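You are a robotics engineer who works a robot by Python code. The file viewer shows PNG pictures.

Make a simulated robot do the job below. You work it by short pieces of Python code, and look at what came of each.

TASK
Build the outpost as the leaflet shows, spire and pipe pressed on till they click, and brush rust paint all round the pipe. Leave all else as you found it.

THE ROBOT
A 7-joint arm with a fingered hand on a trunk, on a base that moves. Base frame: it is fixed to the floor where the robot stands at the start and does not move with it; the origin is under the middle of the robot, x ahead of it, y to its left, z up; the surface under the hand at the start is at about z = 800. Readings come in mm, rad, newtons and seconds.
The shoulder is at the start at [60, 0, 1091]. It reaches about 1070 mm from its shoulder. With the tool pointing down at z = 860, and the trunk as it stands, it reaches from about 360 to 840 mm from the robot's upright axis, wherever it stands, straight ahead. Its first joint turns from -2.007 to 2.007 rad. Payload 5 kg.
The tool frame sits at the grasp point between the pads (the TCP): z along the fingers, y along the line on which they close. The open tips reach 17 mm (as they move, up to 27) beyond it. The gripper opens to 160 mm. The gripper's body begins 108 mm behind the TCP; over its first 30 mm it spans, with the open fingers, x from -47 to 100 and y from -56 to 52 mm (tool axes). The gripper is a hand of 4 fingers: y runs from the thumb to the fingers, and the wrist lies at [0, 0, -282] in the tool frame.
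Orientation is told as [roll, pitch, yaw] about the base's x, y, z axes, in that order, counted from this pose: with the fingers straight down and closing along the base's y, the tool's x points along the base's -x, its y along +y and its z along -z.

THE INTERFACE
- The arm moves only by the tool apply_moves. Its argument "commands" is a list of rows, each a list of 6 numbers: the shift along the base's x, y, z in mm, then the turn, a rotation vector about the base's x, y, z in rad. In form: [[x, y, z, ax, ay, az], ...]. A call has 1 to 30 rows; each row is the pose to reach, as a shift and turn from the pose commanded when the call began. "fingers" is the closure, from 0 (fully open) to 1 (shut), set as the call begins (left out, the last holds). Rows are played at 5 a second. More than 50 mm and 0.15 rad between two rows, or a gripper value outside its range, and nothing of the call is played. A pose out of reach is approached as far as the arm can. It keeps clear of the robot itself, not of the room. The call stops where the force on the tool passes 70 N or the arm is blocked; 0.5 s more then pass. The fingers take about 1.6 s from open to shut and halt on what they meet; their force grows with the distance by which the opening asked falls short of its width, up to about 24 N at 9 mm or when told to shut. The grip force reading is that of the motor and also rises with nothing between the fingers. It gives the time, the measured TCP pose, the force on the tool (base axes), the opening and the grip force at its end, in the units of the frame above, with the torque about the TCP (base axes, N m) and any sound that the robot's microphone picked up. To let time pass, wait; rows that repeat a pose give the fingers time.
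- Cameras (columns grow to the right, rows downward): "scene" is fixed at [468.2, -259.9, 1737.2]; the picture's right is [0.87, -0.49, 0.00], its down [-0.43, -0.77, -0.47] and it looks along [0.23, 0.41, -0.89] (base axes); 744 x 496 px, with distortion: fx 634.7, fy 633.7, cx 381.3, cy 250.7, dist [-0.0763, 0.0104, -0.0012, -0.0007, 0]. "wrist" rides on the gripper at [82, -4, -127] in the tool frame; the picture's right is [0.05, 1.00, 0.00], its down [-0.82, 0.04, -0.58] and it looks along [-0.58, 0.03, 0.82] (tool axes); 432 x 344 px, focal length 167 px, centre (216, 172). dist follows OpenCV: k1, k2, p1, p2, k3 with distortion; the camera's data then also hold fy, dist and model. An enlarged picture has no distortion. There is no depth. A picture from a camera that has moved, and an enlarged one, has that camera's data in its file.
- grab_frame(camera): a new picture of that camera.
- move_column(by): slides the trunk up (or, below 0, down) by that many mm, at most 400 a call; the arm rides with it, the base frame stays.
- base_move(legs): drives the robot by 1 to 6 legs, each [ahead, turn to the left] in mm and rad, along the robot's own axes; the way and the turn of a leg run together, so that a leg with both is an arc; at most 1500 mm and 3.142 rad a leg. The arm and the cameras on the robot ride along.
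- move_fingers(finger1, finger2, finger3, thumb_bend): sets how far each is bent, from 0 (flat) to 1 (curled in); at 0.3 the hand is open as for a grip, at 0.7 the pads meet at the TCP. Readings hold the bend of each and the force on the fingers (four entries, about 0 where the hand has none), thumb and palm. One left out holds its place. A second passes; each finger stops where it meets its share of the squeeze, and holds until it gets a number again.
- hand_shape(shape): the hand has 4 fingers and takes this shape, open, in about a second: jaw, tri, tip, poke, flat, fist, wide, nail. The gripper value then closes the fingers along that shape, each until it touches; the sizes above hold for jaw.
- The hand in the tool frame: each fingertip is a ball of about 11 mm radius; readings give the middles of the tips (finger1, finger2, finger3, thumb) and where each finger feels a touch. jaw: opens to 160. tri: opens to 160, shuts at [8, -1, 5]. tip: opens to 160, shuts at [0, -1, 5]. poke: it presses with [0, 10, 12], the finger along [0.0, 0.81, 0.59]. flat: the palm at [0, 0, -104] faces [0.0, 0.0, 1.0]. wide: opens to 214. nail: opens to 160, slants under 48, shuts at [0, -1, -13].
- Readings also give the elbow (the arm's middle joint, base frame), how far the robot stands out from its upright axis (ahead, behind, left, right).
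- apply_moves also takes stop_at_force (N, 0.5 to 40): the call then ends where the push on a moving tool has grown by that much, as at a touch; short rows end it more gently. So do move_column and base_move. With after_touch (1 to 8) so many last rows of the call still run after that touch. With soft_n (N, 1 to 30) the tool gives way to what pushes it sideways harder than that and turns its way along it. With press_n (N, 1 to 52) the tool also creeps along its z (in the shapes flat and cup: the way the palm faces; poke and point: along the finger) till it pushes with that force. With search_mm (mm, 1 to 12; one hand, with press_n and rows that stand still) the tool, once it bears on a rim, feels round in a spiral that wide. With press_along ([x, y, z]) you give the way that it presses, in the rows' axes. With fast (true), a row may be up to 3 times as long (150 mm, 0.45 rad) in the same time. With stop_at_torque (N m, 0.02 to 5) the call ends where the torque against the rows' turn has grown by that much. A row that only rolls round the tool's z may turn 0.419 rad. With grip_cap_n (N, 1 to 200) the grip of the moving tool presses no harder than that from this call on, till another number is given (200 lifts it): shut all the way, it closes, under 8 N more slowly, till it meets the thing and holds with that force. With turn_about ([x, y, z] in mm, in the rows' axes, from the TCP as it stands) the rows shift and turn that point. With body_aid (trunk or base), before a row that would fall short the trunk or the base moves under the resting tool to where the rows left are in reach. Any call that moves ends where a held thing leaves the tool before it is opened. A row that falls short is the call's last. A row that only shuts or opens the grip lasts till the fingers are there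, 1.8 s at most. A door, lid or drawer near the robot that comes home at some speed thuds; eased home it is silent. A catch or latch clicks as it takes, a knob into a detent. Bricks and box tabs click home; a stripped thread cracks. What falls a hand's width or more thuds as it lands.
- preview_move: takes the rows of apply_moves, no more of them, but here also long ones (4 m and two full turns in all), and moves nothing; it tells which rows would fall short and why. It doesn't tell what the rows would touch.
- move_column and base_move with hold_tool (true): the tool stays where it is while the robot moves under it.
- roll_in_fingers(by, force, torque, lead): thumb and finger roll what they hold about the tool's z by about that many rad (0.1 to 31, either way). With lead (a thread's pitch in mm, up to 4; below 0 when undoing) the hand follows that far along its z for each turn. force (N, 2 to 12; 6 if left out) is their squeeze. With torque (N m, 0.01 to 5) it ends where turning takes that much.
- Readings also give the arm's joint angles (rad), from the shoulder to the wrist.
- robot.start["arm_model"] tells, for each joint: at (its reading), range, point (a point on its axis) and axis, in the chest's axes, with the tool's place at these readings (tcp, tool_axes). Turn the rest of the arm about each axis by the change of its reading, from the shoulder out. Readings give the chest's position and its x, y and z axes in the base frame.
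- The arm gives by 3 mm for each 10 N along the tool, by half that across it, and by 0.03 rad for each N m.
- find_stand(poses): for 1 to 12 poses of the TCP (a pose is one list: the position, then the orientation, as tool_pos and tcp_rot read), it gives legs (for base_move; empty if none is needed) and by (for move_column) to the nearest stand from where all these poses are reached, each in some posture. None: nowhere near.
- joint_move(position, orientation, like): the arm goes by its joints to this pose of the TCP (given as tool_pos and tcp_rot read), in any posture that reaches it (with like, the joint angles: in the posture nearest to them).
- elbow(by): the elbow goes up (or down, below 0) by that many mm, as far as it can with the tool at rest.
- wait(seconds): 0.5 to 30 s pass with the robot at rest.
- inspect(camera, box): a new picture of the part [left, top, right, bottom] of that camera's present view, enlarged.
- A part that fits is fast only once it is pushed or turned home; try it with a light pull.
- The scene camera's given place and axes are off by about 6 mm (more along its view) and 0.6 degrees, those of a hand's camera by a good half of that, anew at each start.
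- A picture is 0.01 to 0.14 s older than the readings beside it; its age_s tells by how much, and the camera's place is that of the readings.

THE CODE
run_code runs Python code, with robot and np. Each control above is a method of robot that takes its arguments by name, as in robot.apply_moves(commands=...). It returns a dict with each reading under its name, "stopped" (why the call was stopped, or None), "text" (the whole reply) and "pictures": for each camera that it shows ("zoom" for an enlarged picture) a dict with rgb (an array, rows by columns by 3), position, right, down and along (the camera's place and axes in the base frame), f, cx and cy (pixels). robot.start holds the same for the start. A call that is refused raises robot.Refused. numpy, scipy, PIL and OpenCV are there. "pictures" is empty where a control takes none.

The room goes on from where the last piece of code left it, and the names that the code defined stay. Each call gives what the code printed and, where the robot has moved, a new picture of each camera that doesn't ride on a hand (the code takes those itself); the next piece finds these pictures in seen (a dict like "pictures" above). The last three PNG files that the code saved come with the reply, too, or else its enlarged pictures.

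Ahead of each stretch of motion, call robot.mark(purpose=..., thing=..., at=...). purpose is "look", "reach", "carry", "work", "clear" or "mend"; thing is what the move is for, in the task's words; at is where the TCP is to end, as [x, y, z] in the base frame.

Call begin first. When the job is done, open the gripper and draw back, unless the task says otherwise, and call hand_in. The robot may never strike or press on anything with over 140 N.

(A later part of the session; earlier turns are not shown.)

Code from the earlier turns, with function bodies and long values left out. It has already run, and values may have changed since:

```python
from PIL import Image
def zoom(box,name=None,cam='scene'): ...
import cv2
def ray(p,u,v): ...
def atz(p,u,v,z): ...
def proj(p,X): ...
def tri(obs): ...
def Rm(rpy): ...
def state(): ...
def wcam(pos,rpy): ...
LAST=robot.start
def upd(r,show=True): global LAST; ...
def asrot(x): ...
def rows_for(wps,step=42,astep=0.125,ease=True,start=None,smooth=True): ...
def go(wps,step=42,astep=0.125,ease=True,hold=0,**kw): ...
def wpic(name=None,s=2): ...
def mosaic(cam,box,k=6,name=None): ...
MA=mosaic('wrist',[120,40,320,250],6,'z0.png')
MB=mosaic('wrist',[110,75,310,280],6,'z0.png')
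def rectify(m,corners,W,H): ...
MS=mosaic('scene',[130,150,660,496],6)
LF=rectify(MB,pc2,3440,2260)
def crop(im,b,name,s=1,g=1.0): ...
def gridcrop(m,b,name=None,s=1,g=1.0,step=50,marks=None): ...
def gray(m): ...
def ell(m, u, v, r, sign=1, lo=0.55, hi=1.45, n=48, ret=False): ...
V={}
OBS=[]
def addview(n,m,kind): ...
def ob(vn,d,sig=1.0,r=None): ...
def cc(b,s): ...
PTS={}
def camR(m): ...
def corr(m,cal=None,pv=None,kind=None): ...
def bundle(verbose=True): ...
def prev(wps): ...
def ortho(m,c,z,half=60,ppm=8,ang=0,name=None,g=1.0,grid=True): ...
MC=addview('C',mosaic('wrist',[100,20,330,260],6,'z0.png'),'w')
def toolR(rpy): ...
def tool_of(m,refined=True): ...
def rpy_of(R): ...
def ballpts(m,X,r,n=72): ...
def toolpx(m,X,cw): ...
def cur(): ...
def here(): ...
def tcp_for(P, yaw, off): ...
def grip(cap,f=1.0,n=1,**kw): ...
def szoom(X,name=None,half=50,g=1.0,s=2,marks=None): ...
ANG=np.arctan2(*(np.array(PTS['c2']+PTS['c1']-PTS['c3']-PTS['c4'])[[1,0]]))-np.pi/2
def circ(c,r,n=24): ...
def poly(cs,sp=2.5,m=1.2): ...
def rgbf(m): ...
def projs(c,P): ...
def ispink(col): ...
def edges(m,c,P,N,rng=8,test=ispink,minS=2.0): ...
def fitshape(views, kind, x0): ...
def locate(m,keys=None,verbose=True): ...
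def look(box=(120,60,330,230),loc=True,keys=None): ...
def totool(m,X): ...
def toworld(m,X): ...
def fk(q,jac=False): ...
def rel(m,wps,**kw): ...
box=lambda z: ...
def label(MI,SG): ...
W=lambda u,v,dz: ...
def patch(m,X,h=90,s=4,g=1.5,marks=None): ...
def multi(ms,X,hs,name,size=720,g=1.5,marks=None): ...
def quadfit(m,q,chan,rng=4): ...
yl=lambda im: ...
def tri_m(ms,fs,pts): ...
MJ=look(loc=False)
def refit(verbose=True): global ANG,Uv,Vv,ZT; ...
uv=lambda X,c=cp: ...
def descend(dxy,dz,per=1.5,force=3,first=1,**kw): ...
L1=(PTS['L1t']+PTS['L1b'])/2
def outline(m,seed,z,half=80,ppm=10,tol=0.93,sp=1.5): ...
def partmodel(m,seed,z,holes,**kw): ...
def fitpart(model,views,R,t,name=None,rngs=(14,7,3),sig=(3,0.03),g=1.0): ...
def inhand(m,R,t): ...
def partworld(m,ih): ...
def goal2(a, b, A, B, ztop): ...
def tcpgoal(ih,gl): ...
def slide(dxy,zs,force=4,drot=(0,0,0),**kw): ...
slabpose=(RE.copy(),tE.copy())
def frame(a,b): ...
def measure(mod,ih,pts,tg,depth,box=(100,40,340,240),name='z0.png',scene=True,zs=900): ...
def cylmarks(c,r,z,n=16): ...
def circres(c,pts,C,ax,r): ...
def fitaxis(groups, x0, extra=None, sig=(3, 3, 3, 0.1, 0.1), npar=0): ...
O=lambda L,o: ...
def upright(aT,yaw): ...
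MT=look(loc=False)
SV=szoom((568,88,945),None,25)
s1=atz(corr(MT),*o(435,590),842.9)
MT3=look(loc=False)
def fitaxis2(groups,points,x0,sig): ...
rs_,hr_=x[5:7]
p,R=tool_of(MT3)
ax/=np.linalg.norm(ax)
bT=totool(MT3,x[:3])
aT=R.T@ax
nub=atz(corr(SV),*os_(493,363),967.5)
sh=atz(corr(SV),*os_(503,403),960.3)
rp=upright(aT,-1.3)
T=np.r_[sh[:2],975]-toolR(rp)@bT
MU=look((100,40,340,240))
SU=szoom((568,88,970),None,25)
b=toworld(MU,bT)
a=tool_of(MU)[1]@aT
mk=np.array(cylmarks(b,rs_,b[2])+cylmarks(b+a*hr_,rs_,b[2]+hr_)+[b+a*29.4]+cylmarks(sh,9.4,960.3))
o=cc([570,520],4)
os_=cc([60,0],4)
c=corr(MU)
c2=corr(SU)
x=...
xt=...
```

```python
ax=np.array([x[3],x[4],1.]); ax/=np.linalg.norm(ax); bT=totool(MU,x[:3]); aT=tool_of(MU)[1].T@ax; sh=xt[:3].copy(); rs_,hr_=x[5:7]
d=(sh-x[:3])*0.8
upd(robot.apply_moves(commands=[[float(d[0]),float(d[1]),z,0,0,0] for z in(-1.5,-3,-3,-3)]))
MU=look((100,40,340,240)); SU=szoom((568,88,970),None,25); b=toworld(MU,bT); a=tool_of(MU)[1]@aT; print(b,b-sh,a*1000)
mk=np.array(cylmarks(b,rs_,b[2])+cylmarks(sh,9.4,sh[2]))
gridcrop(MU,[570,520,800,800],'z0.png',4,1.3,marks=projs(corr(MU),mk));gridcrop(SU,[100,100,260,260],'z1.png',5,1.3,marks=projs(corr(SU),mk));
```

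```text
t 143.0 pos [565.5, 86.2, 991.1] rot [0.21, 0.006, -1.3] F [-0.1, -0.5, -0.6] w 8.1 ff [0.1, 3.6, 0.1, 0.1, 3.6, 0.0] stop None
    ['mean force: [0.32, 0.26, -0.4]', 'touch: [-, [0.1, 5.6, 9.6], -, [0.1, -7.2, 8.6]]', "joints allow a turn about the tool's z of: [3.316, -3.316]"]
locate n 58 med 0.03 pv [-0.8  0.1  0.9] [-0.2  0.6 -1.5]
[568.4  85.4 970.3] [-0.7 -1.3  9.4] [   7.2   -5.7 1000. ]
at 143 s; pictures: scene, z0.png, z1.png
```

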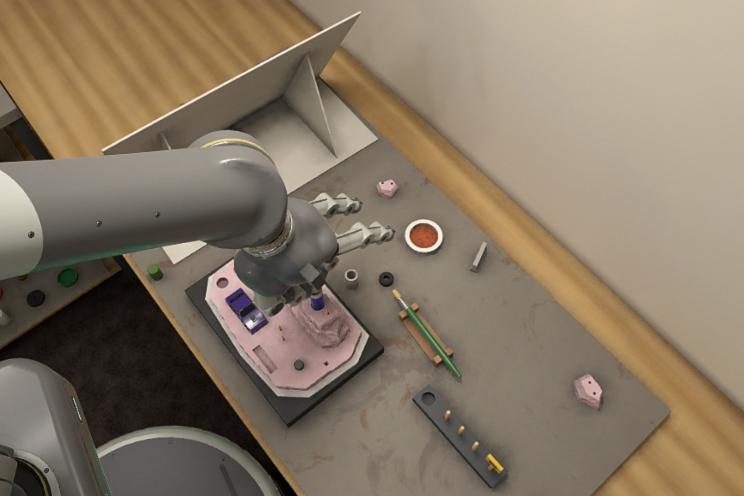

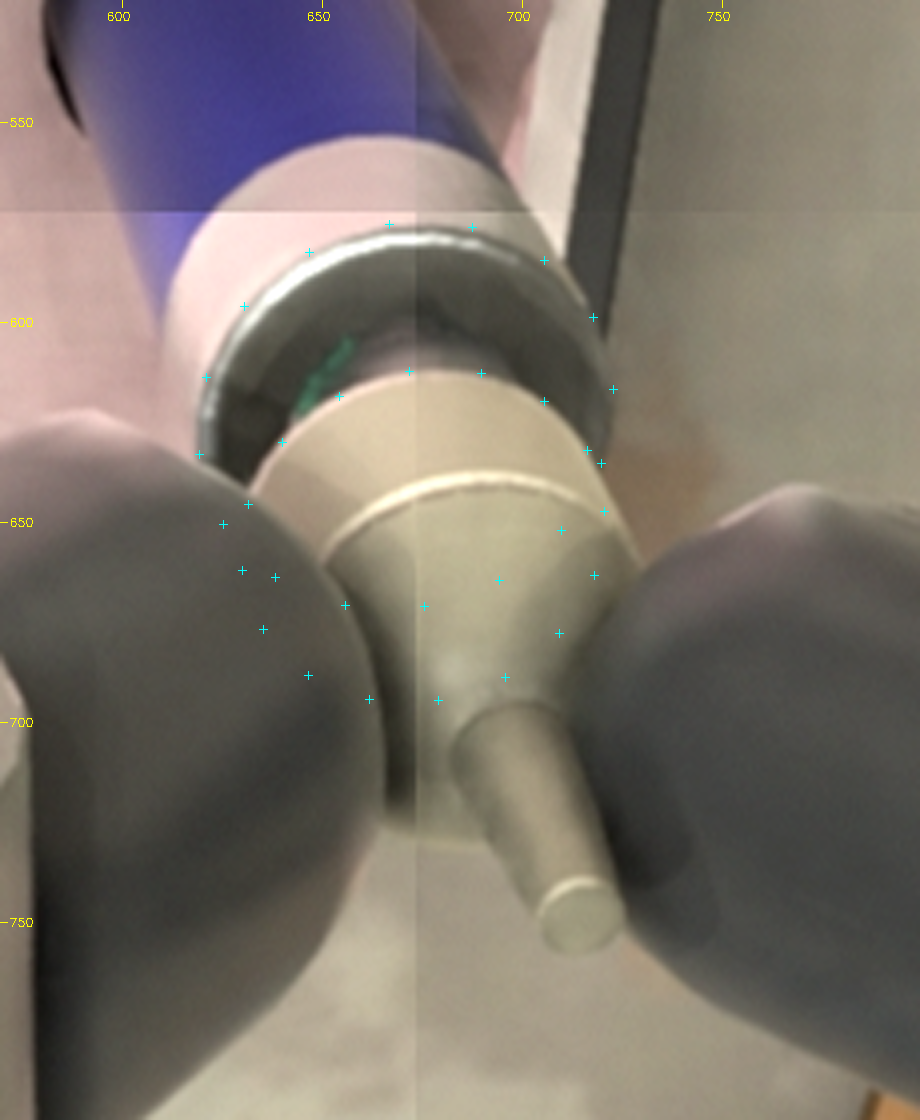

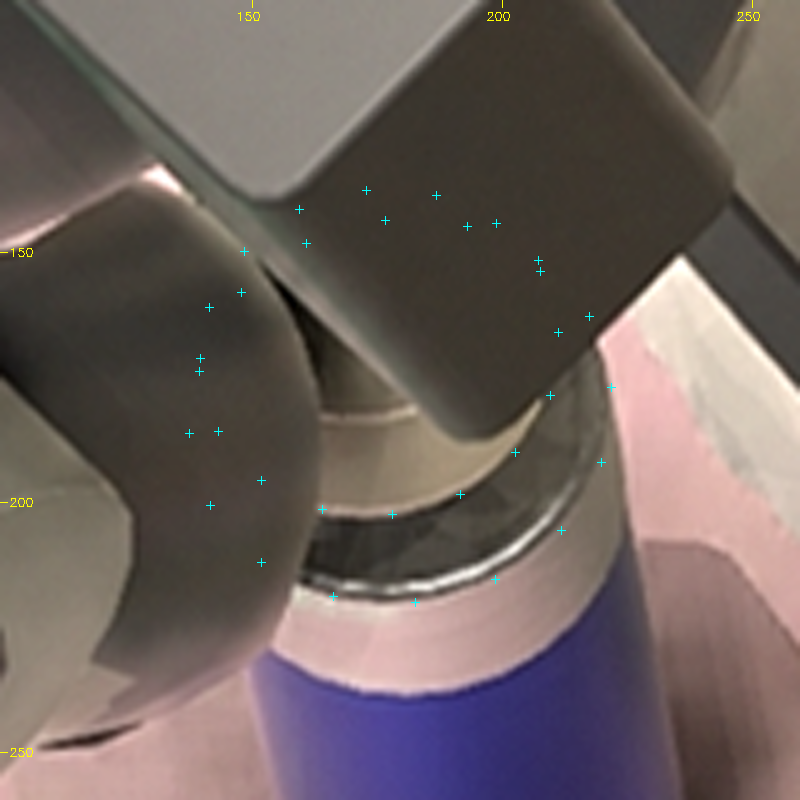

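```python
upd(robot.apply_moves(commands=[[0.8,1.4,z,0,0,0] for z in(-0.8,-1,-1)]))
MU=look((100,40,340,240)); SU=szoom((568,88,970),None,25); b=toworld(MU,bT); a=tool_of(MU)[1]@aT; print(b,b-sh,a*1000)
mk=np.array(cylmarks(b,rs_,b[2])+cylmarks(sh,9.4,sh[2]))
Image.fromarray(np.hstack([gridcrop(MU,[600,540,760,700],None,5,1.3,marks=projs(corr(MU),mk)),gridcrop(SU,[100,100,260,260],None,5,1.3,marks=projs(corr(SU),mk))])).save('z0.png')
```

```text
t 143.7 pos [566.5, 87.3, 990.9] rot [0.21, 0.006, -1.3] F [0.2, 0.8, 0.4] w 8.1 ff [0.0, 3.6, 0.1, 0.0, 3.6, 0.1] stop None
    ['touch: [-, [-0.1, 5.7, 9.8], -, [-0.5, -7.6, 8.9]]', "joints allow a turn about the tool's z of: [3.316, -3.316]"]
locate n 47 med 0.02 pv [-0.1  1.   0.6] [ 0.5  0.2 -0.1]
[569.2  87.  968.9] [0.  0.3 8. ] [   7.6   -6.1 1000. ]
at 144 s; pictures: scene, z0.png
```

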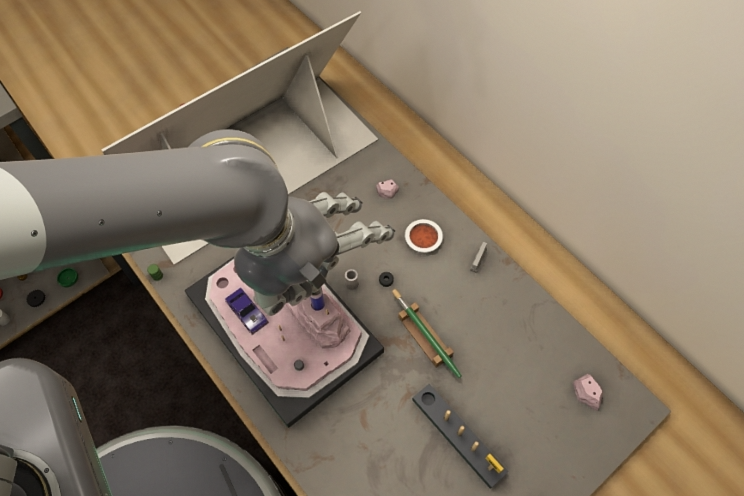

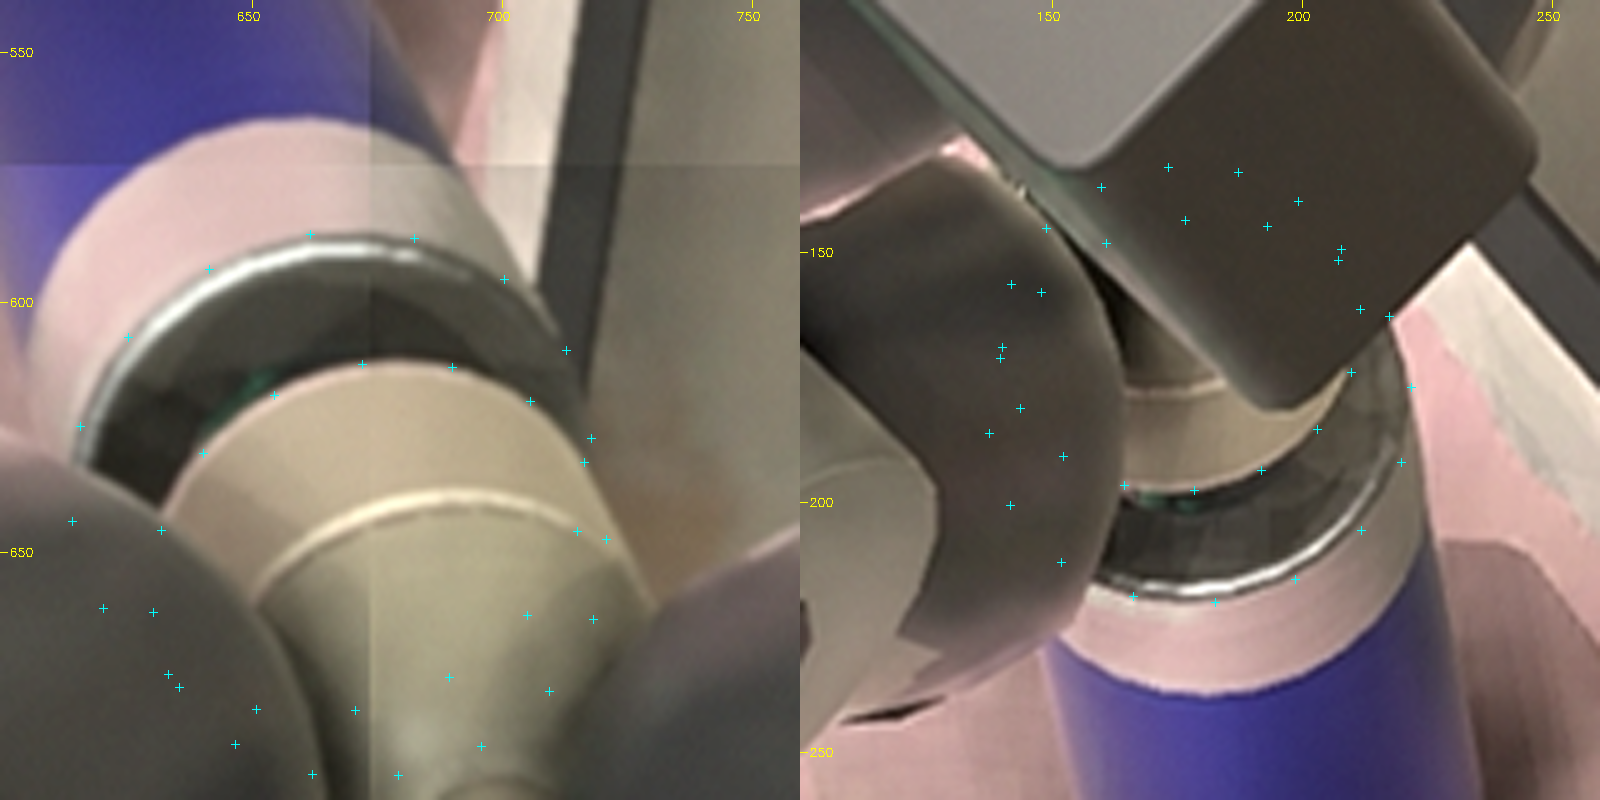

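```python
robot.mark(purpose='work',thing='spire (step 7)',at=[567,87,982])
slide((0,-0.15),[1,2,3,4,5,6,7,8,9,10,10],force=4)
MU=look((100,40,340,240)); SU=szoom((568,88,970),None,25); b=toworld(MU,bT); a=tool_of(MU)[1]@aT; print(b,b-sh,a*1000,LAST['grip_force'])
mk=np.array(cylmarks(b,rs_,b[2])+cylmarks(sh,9.4,sh[2])+[b+a*29.4])
Image.fromarray(np.hstack([gridcrop(MU,[580,560,780,780],None,4,1.3,marks=projs(corr(MU),mk)),gridcrop(SU,[80,60,280,280],None,4,1.3,marks=projs(corr(SU),mk))])).save('z0.png')
```

```text
t 145.8 pos [566.8, 86.8, 987.7] rot [0.21, 0.006, -1.3] F [1.1, 0.2, 1.5] w 8.7 ff [0.0, 4.4, 0.1, 0.0, 4.0, 0.0] stop stopped in row 8: the force on the tool changed by as much as was asked; the commanded pose now lies on the row's line, as far along as the tool got
    ['touch: [-, [-0.9, 7.2, 9.4], -, [0.1, -6.5, 9.0]]', "joints allow a turn about the tool's z of: [3.316, -3.316]", "stopped in row 8: the force on the tool changed by as much as was asked; the commanded pose now lies on the row's line, as far along as the tool got"]
locate n 42 med 0.02 pv [-0.2  0.2  1.3] [ 0.1  0.4 -1.1]
[569.   86.3 964.8] [-0.2 -0.3  4. ] [  7.4  -7.9 999.9] 5.5
at 146 s; pictures: scene, z0.png
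```

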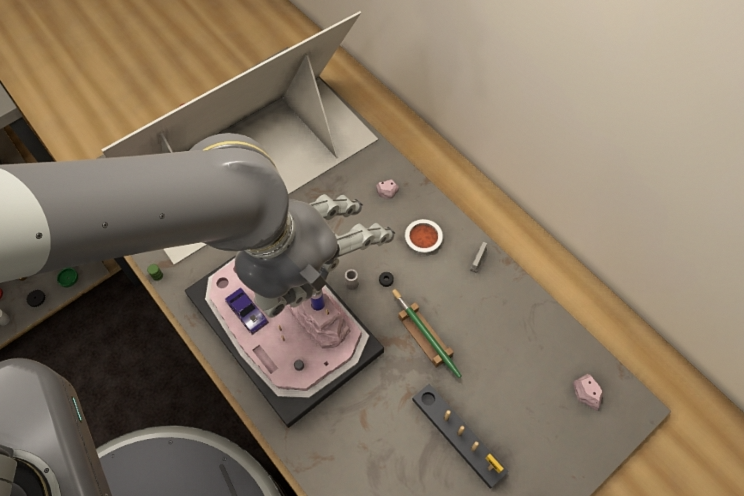

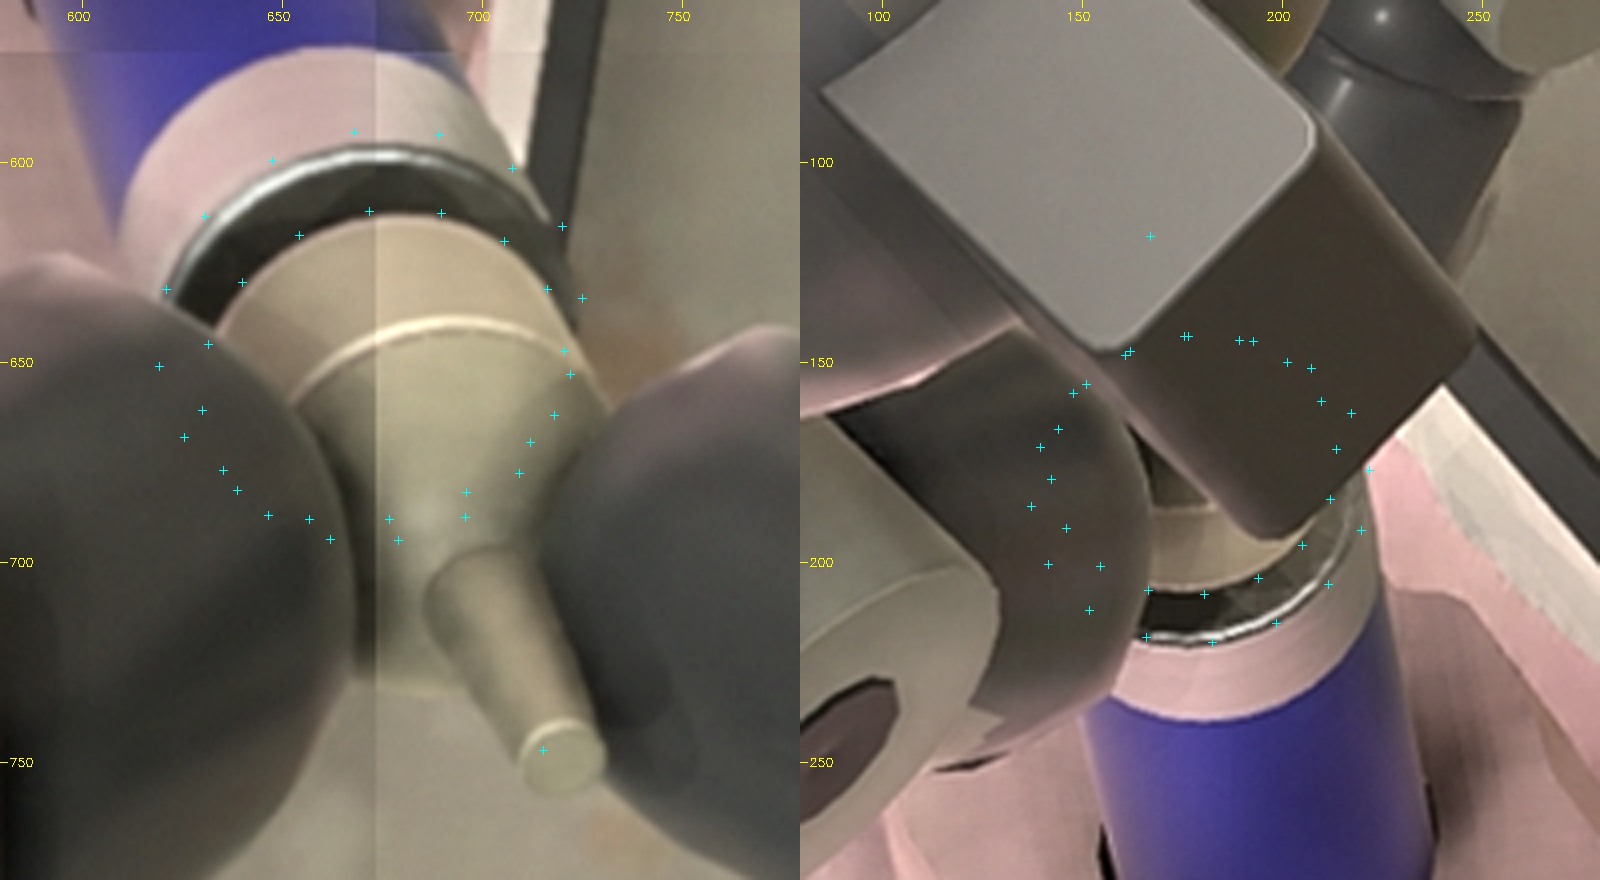

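```python
r=slide((0,0),[1,2,3,4,5,6,7,8,9,10,11,12,12],force=18); print(r['text'])
MU=look((100,40,340,240)); SU=szoom((568,88,970),None,25); b=toworld(MU,bT); a=tool_of(MU)[1]@aT; print(b,b-sh,a*1000,LAST['grip_force'])
mk=np.array(cylmarks(sh,rs_,sh[2])+cylmarks(sh,9.4,sh[2])+[sh+[0,0,29.4]])
Image.fromarray(np.hstack([gridcrop(MU,[580,560,780,780],None,4,1.3,marks=projs(corr(MU),mk)),gridcrop(SU,[80,60,280,280],None,4,1.3,marks=projs(corr(SU),mk))])).save('z0.png')
```

```text
t 148.6 pos [568.3, 86.7, 980.6] rot [0.22, 0.001, -1.296] F [-1.2, 1.6, 13.0] w 10.7 ff [0.1, 10.5, 0.0, 0.1, 8.8, 0.0] stop None
    ['touch: [-, [0.1, 9.0, 8.8], -, [-0.3, -6.2, 8.2]]', "joints allow a turn about the tool's z of: [3.316, -3.316]", 'heard: snap']
clock: 148.6
tool_pos: [568.3, 86.7, 980.6]
tcp_rot: [0.22, 0.001, -1.296]
force: [-1.2, 1.6, 13.0]
torque: [0.03, -0.01, 0.02]
width: 10.7
grip_force: 5.5
shape: tip
bend: [0.14, 0.68, 0.15, 0.68]
finger forces: [0.1, 10.5, 0.0, 0.1, 8.8, 0.0]
fingertips: [[29.9, 109.4, -4.7], [-0.3, 15.5, 5.0], [-30.1, 109.9, -3.7], [0.0, -15.0, 3.0]]
touch: [-, [0.1, 9.0, 8.8], -, [-0.3, -6.2, 8.2]]
joint angles: [0.497, 0.073, 0.695, 2.203, -0.244, 0.773, -0.251]
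elbow: [189.3, -9.3, 1476.1]
joints allow a turn about the tool's z of: [3.316, -3.316]
trunk travel left (down, up): [-700.0, 290.0]
robot x, y, heading: [64.3, -3.2, -0.008]
stands out: [630.0, 302.0, 345.0, 345.0]
chest position: [65.7, -0.5, 1091.1]
chest axes: [[1.0, 0.0002, 0.0007], [-0.0002, 1.0, 0.0], [-0.0007, 0.0, 1.0]]
heard: snap
locate n 39 med 0.21 pv [-0.6  0.1  1. ] [-0.2  0.7 -1.1]
[570.7  86.1 958.5] [ 1.6 -0.5 -2.3] [  -0.4   -6.8 1000. ] 5.5
at 149 s; pictures: scene, z0.png
```

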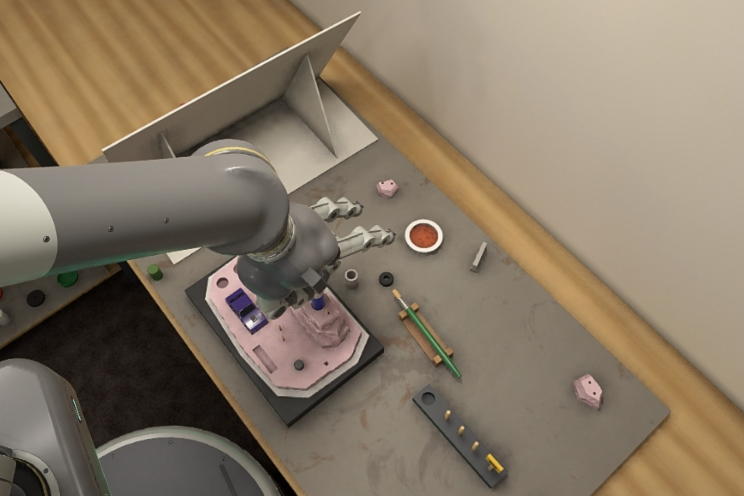

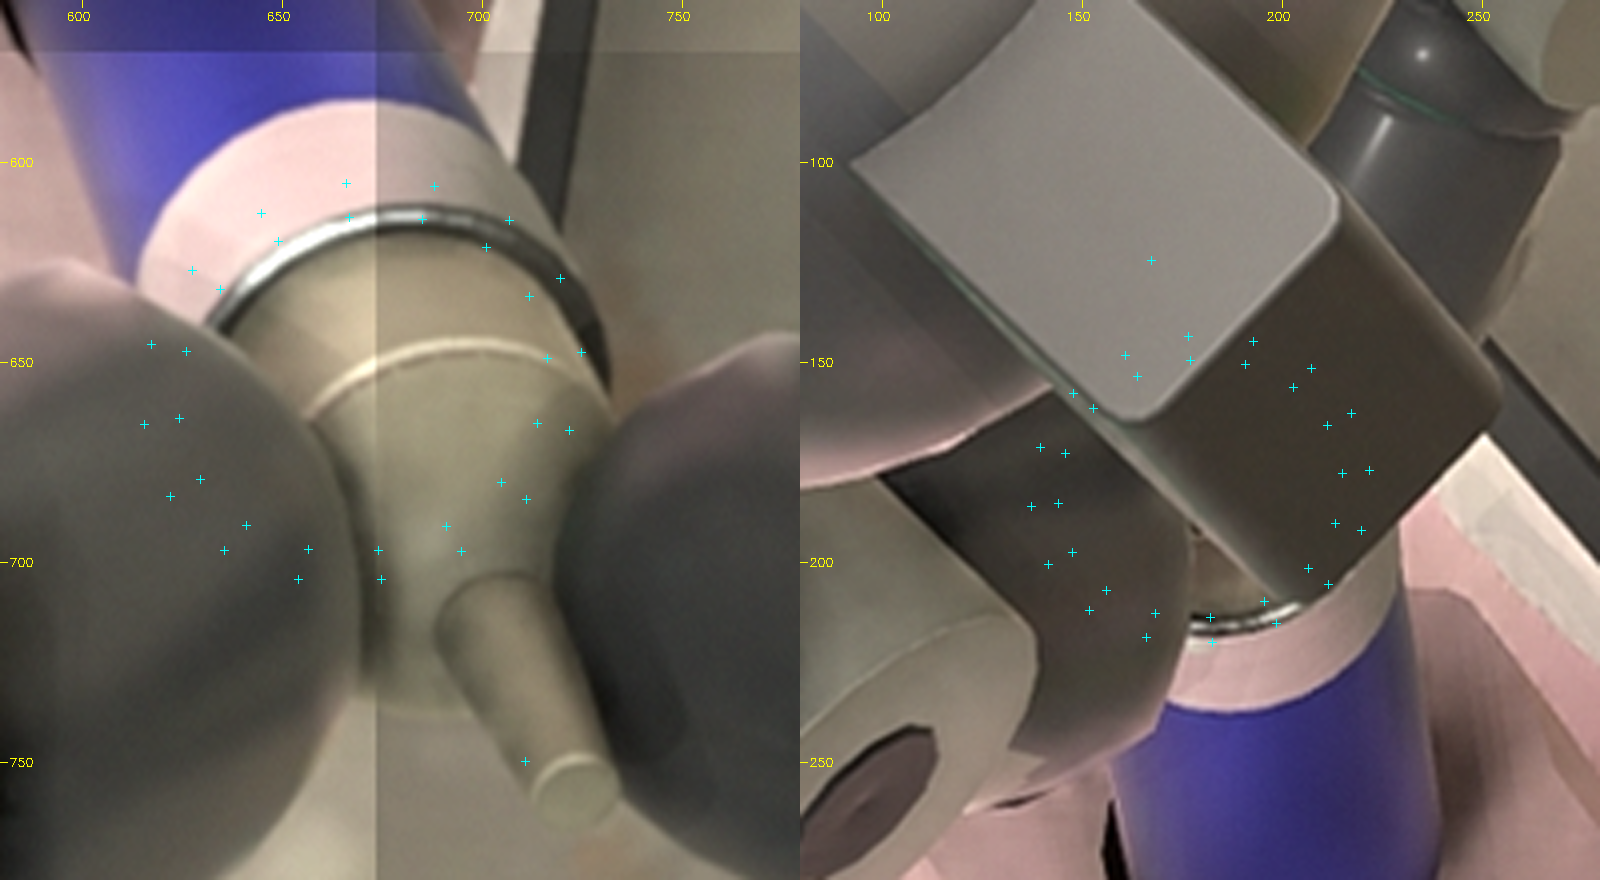

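```python
upd(robot.apply_moves(commands=[[-0.3,0,2,0,0,0],[-0.4,0,4,0,0,0],[-0.4,0,6,0,0,0],[-0.4,0,7.5,0,0,0],[-0.4,0,7.5,0,0,0]]))
MU=look((100,40,340,240)); SU=szoom((568,88,970),None,25); b=toworld(MU,bT); print(b,b-sh)
Image.fromarray(np.hstack([gridcrop(MU,[580,560,780,780],None,4,1.3,marks=projs(corr(MU),mk)),gridcrop(SU,[80,60,280,280],None,4,1.3,marks=projs(corr(SU),mk))])).save('z0.png')
```

```text
t 149.9 pos [567.7, 87.0, 983.3] rot [0.214, 0.004, -1.297] F [-0.5, -0.5, -0.1] w 9.1 ff [0.0, 4.1, 0.0, 0.1, 4.2, 0.1] stop None
    ['touch: [-, [0.2, 6.2, 8.9], -, [0.0, -6.7, 8.6]]', "joints allow a turn about the tool's z of: [3.316, -2.793]"]
locate n 37 med 0.21 pv [0.1 0.6 1.1] [ 0.6 -0.3  0.4]
[569.3  86.  960.7] [ 0.2 -0.6 -0.1]
at 150 s; pictures: scene, z0.png
```

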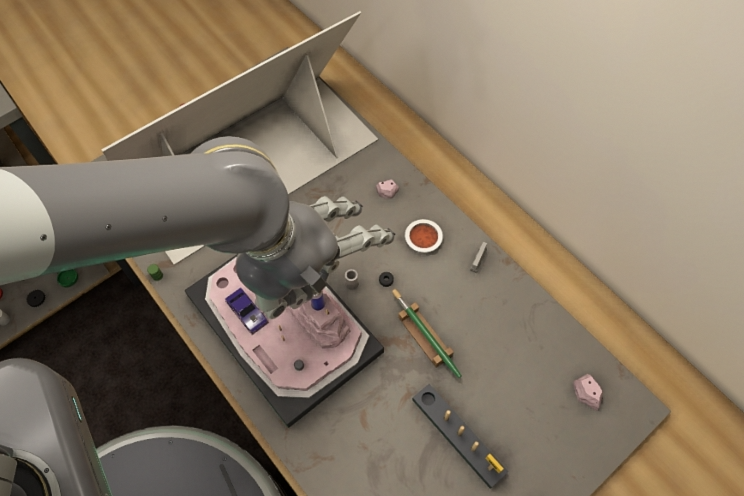

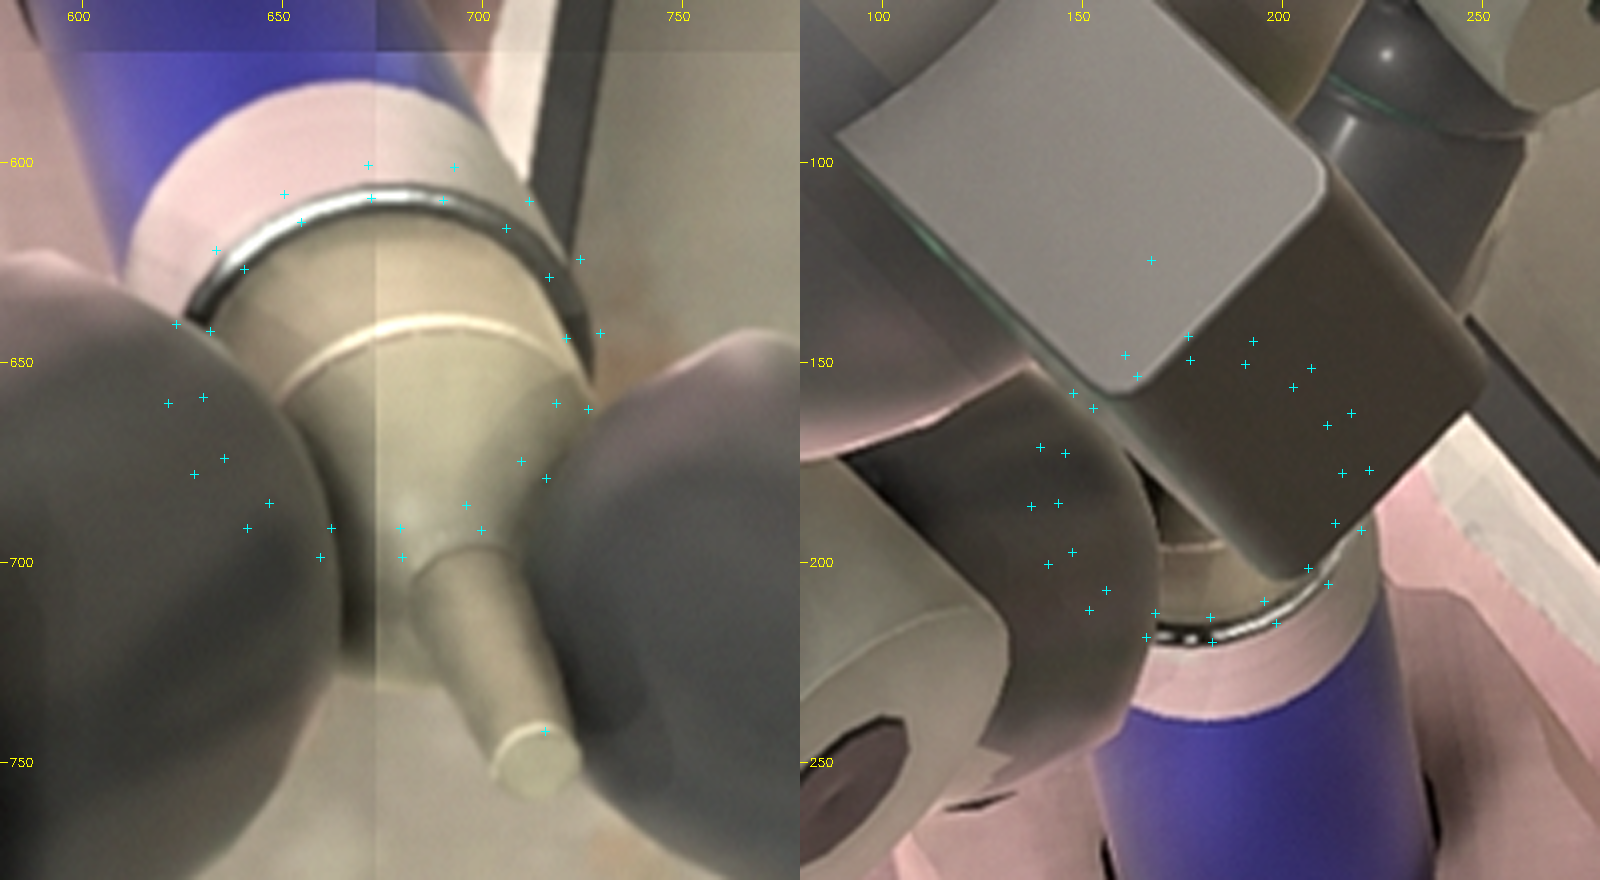

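```python
upd(robot.apply_moves(commands=[[0,0,1.3,0,0,0],[0,0,2.6,0,0,0],[0,0,2.6,0,0,0]]))
MU=look((100,40,340,240)); SU=szoom((568,88,970),None,25); b=toworld(MU,bT); print(b,b-sh)
Image.fromarray(np.hstack([gridcrop(MU,[580,560,780,780],None,4,1.3,marks=projs(corr(MU),mk)),gridcrop(SU,[80,60,280,280],None,4,1.3,marks=projs(corr(SU),mk))])).save('z0.png')
```

```text
t 150.6 pos [567.4, 86.3, 984.0] rot [0.214, 0.004, -1.297] F [-0.5, 1.2, -0.9] w 9.1 ff [0.0, 3.8, 0.0, 0.0, 4.1, 0.0] stop None
    ['touch: [-, [0.1, 6.2, 9.1], -, [-0.3, -7.2, 9.3]]', "joints allow a turn about the tool's z of: [3.316, -3.316]"]
locate n 38 med 0.23 pv [0.1 0.2 0.8] [-0.  -0.5 -1.9]
[569.3  86.4 962.1] [ 0.1 -0.2  1.2]
at 151 s; pictures: scene, z0.png
```

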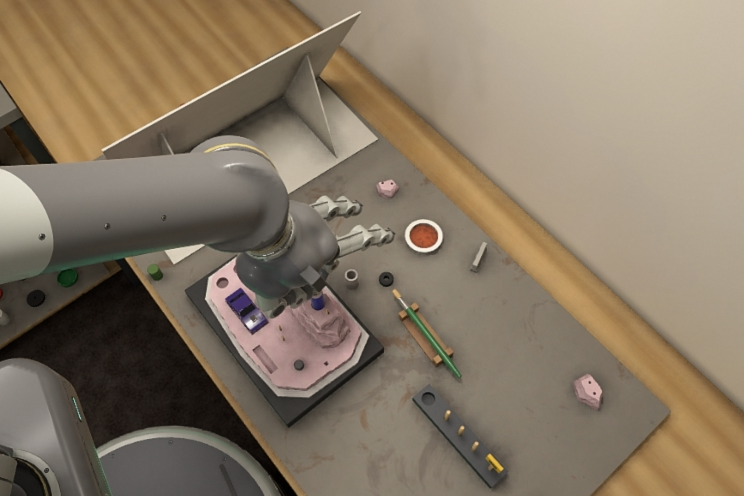

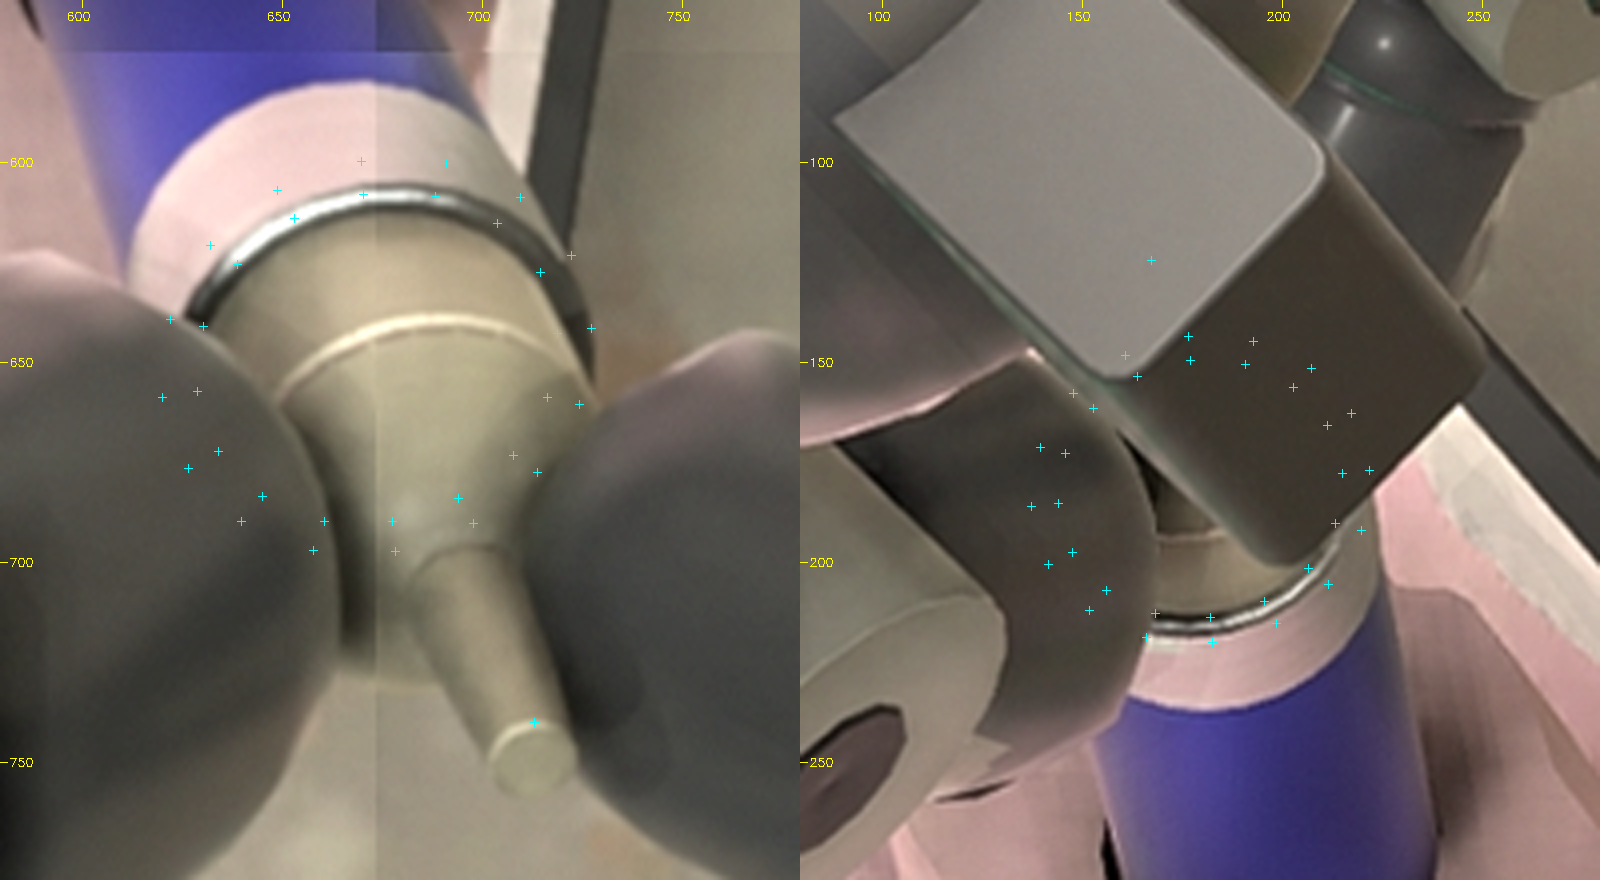

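```python
upd(robot.apply_moves(commands=[[0,0,-1.8,0,0,0],[0,0,-3.5,0,0,0],[0,0,-3.5,0,0,0]]))
robot.mark(purpose='clear',thing='spire (step 7)',at=[567,86,1020])
upd(robot.apply_moves(commands=[[0,0,0,0,0,0]],fingers=0.8))
C1,C2=PTS['C1'],PTS['C2']; print(C1,C2,PTS['B1'],np.linalg.norm(C1-C2),PTS['s1t'],PTS['s2t'],np.linalg.norm(PTS['s1b']-PTS['s2b']))
cC=(C1+C2)/2-[0,0,12]
msC=[MS,MJ,MA,MC,MB,V['W0']]
fsC=multi(msC,cC,[130,230,55,55,45,40],'z0.png',size=600,g=1.25)
```

```text
t 151.4 pos [567.2, 85.4, 982.0] rot [0.215, 0.003, -1.296] F [1.1, 0.7, 5.0] w 9.1 ff [0.1, 6.0, 0.1, 0.0, 5.2, 0.0] stop None
    ['touch: [-, [0.0, 6.7, 9.1], -, [-0.1, -7.0, 7.5]]', "joints allow a turn about the tool's z of: [3.316, -2.793]"]
t 153.3 pos [567.2, 85.4, 982.0] rot [0.213, 0.003, -1.296] F [-0.4, -0.3, 0.5] w 32.9 ff [0.0, 0.0, 0.1, 0.0, 0.0, 0.0] stop None
    ['mean force: [0.2, 0.08, 0.86]', "joints allow a turn about the tool's z of: [3.316, -2.793]"]
[ 864.6 -187.   839.3] [ 860.5 -203.6  839.3] [775.2 267.1 833.2] 17.083845032060047 [508.8 100.5 871.4] [505.8  83.8 871.6] 17.189876403748112
at 153 s; pictures: scene, z0.png
```

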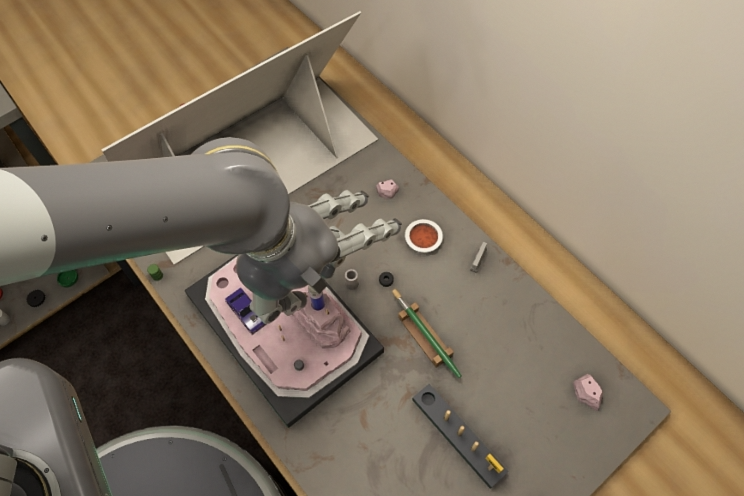

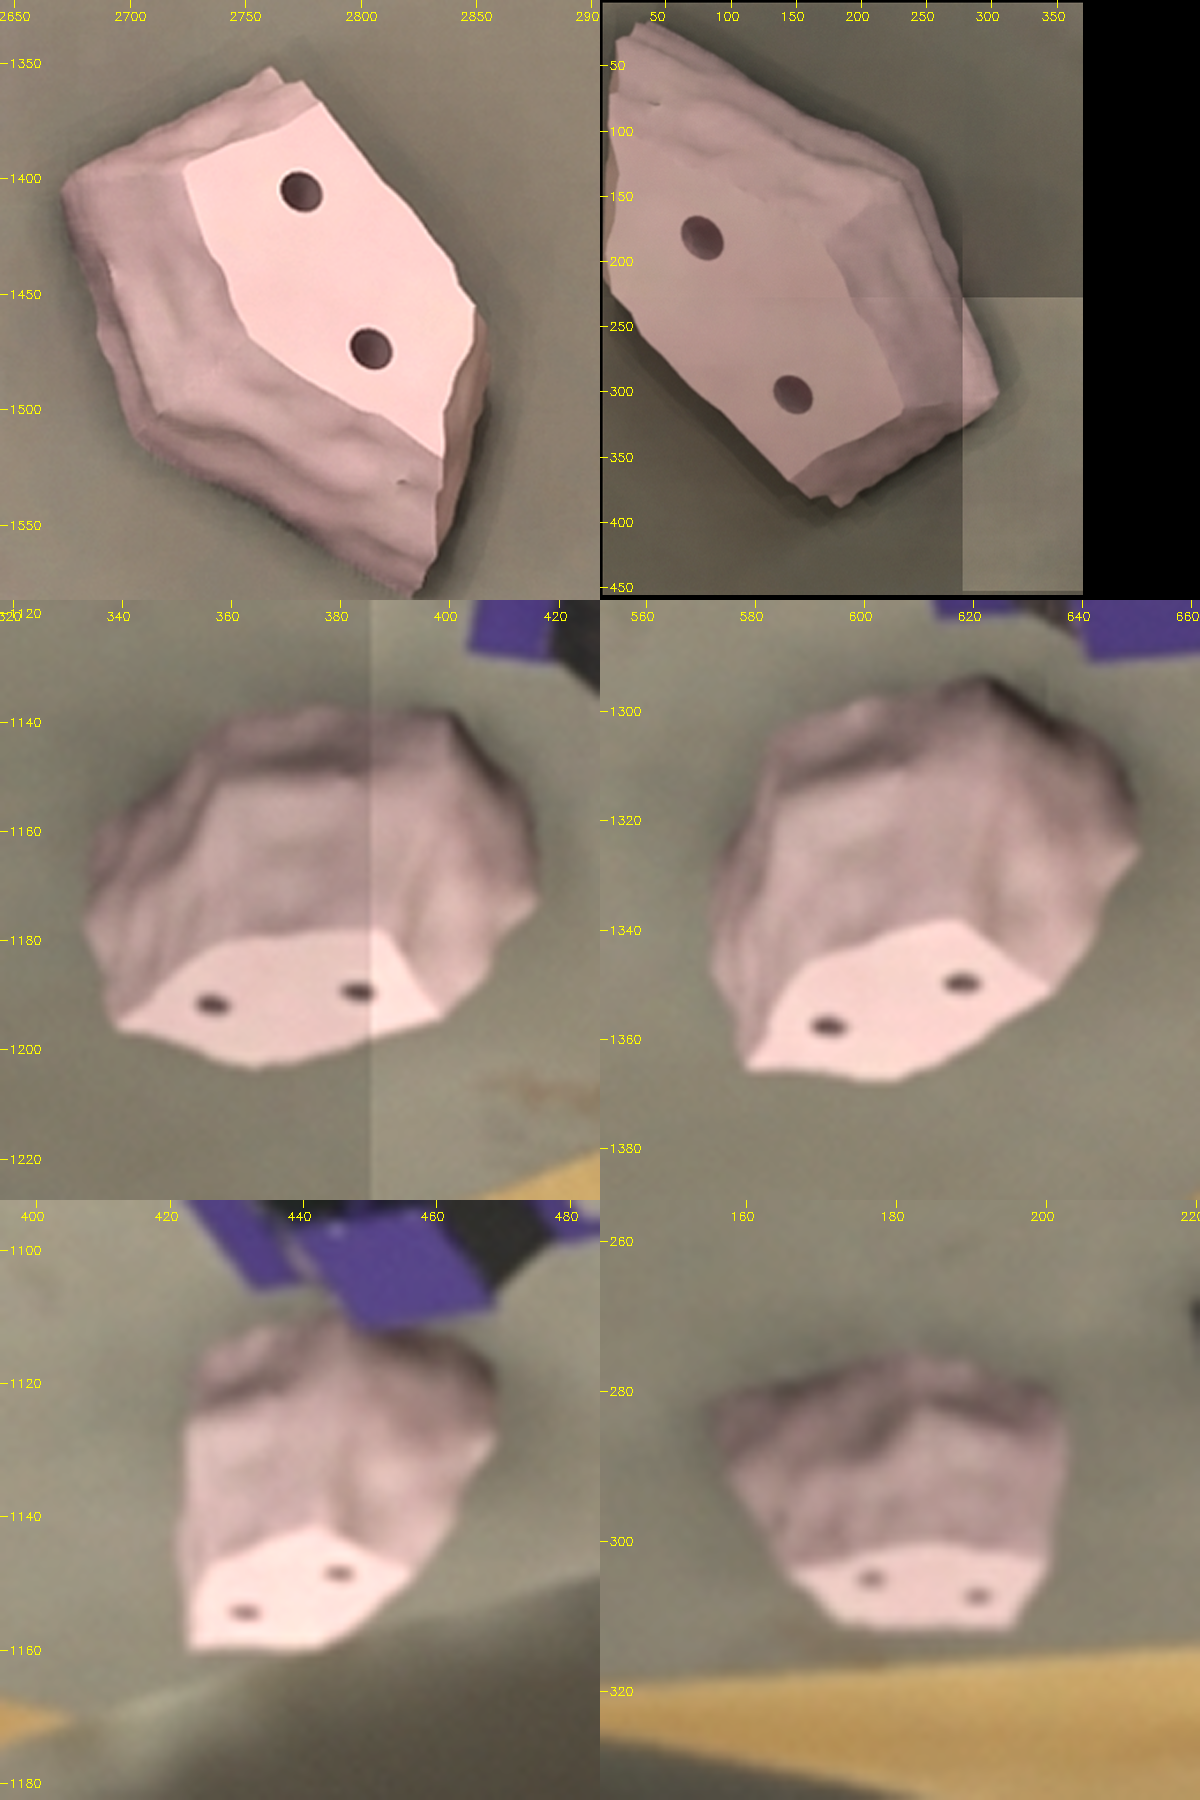

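```python
# leaflet plan -> model frame (origin L1)
LP=crop(LF,[2320,1320,3240,2000],None,1.5,1.7)
src=np.array([(244,395),(338,326),(447,290),(789,391),(957,355),(769,607),(836,634),(419,481),(1029,658),(249,567),(263,716)],np.float32)
dst=np.array([uv(PTS[k],L1)[:2] for k in('h1','h2','h3','L1b','L2b','s1b','s2b','Tt','Pt','hg','hr')],np.float32)
Hm,_=cv2.findHomography(src,dst); print(np.abs(cv2.perspectiveTransform(src[None],Hm)[0]-dst).max())
def plan(c,half,ppm):
    S=np.array([[ppm,0,(half-c[0])*ppm],[0,-ppm,(half+c[1])*ppm],[0,0,1.]]); im=cv2.warpPerspective(LP,S@Hm,(int(2*half*ppm),)*2,flags=cv2.INTER_CUBIC); ov=im.copy()
    for a in range(-30,31,10): 
        k=int((half+a)*ppm); cv2.line(ov,(k,0),(k,9999),(0,255,255),1); cv2.line(ov,(0,k),(9999,k),(0,255,255),1)
    return cv2.addWeighted(im,0.75,ov,0.25,0)
s1,s2=(PTS['s1t']+PTS['s1b'])/2,(PTS['s2t']+PTS['s2b'])/2; aS=np.arctan2(*(s2-s1)[[1,0]])
e1w,e2w=[slabpose[0]@PTS[k]+slabpose[1] for k in('e1t','e2t')]; aEe=np.arctan2(*(e1w-e2w)[[1,0]]); print(e1w,e2w,np.linalg.norm(e1w-e2w),uv(e1w,L1),uv(e2w,L1))
mC=(C1+C2)/2; aC=np.arctan2(*(C1-C2)[[1,0]])
row1=[plan(uv((s1+s2)/2,L1),35,8),ortho(MS,mC,C1[2],35,8,ANG+aC-aS),ortho(MJ,mC,C1[2],35,8,ANG+aC-aS)]
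zB=PTS['B1'][2]; ob_=[x for x in OBS if x[0]=='S0' and x[1] in('B1','B2')]; B1,B2=[atz(corr(MS),*x[2],zB) for x in ob_]; print(B1,B2,np.linalg.norm(B1-B2))
mB=(B1+B2)/2; aB=np.arctan2(*(B2-B1)[[1,0]])
row2=[plan(uv((e1w+e2w)/2,L1),35,8),ortho(MS,mB,zB,35,8,ANG+aB-aEe),ortho(MS,mB,zB,35,8,ANG+aB-aEe+np.pi)]
Image.fromarray(np.vstack([np.hstack(row1),np.hstack(row2)])).save('z0.png')
print(aC,aS,aB,aEe)
```

```text
0.27822876
[562.8 141.5 889.1] [553.3 154.  889.3] 15.731211848227696 [-34.4  10.6 889.1] [-48.5   3.6 889.3]
[775.1 267.1 833.2] [788.3 258.6 833.2] 15.621549074547941
1.3301478849877144 -1.7436613606289435 -0.5708344272902904 -0.9217454300969604
at 153 s; pictures: z0.png
```

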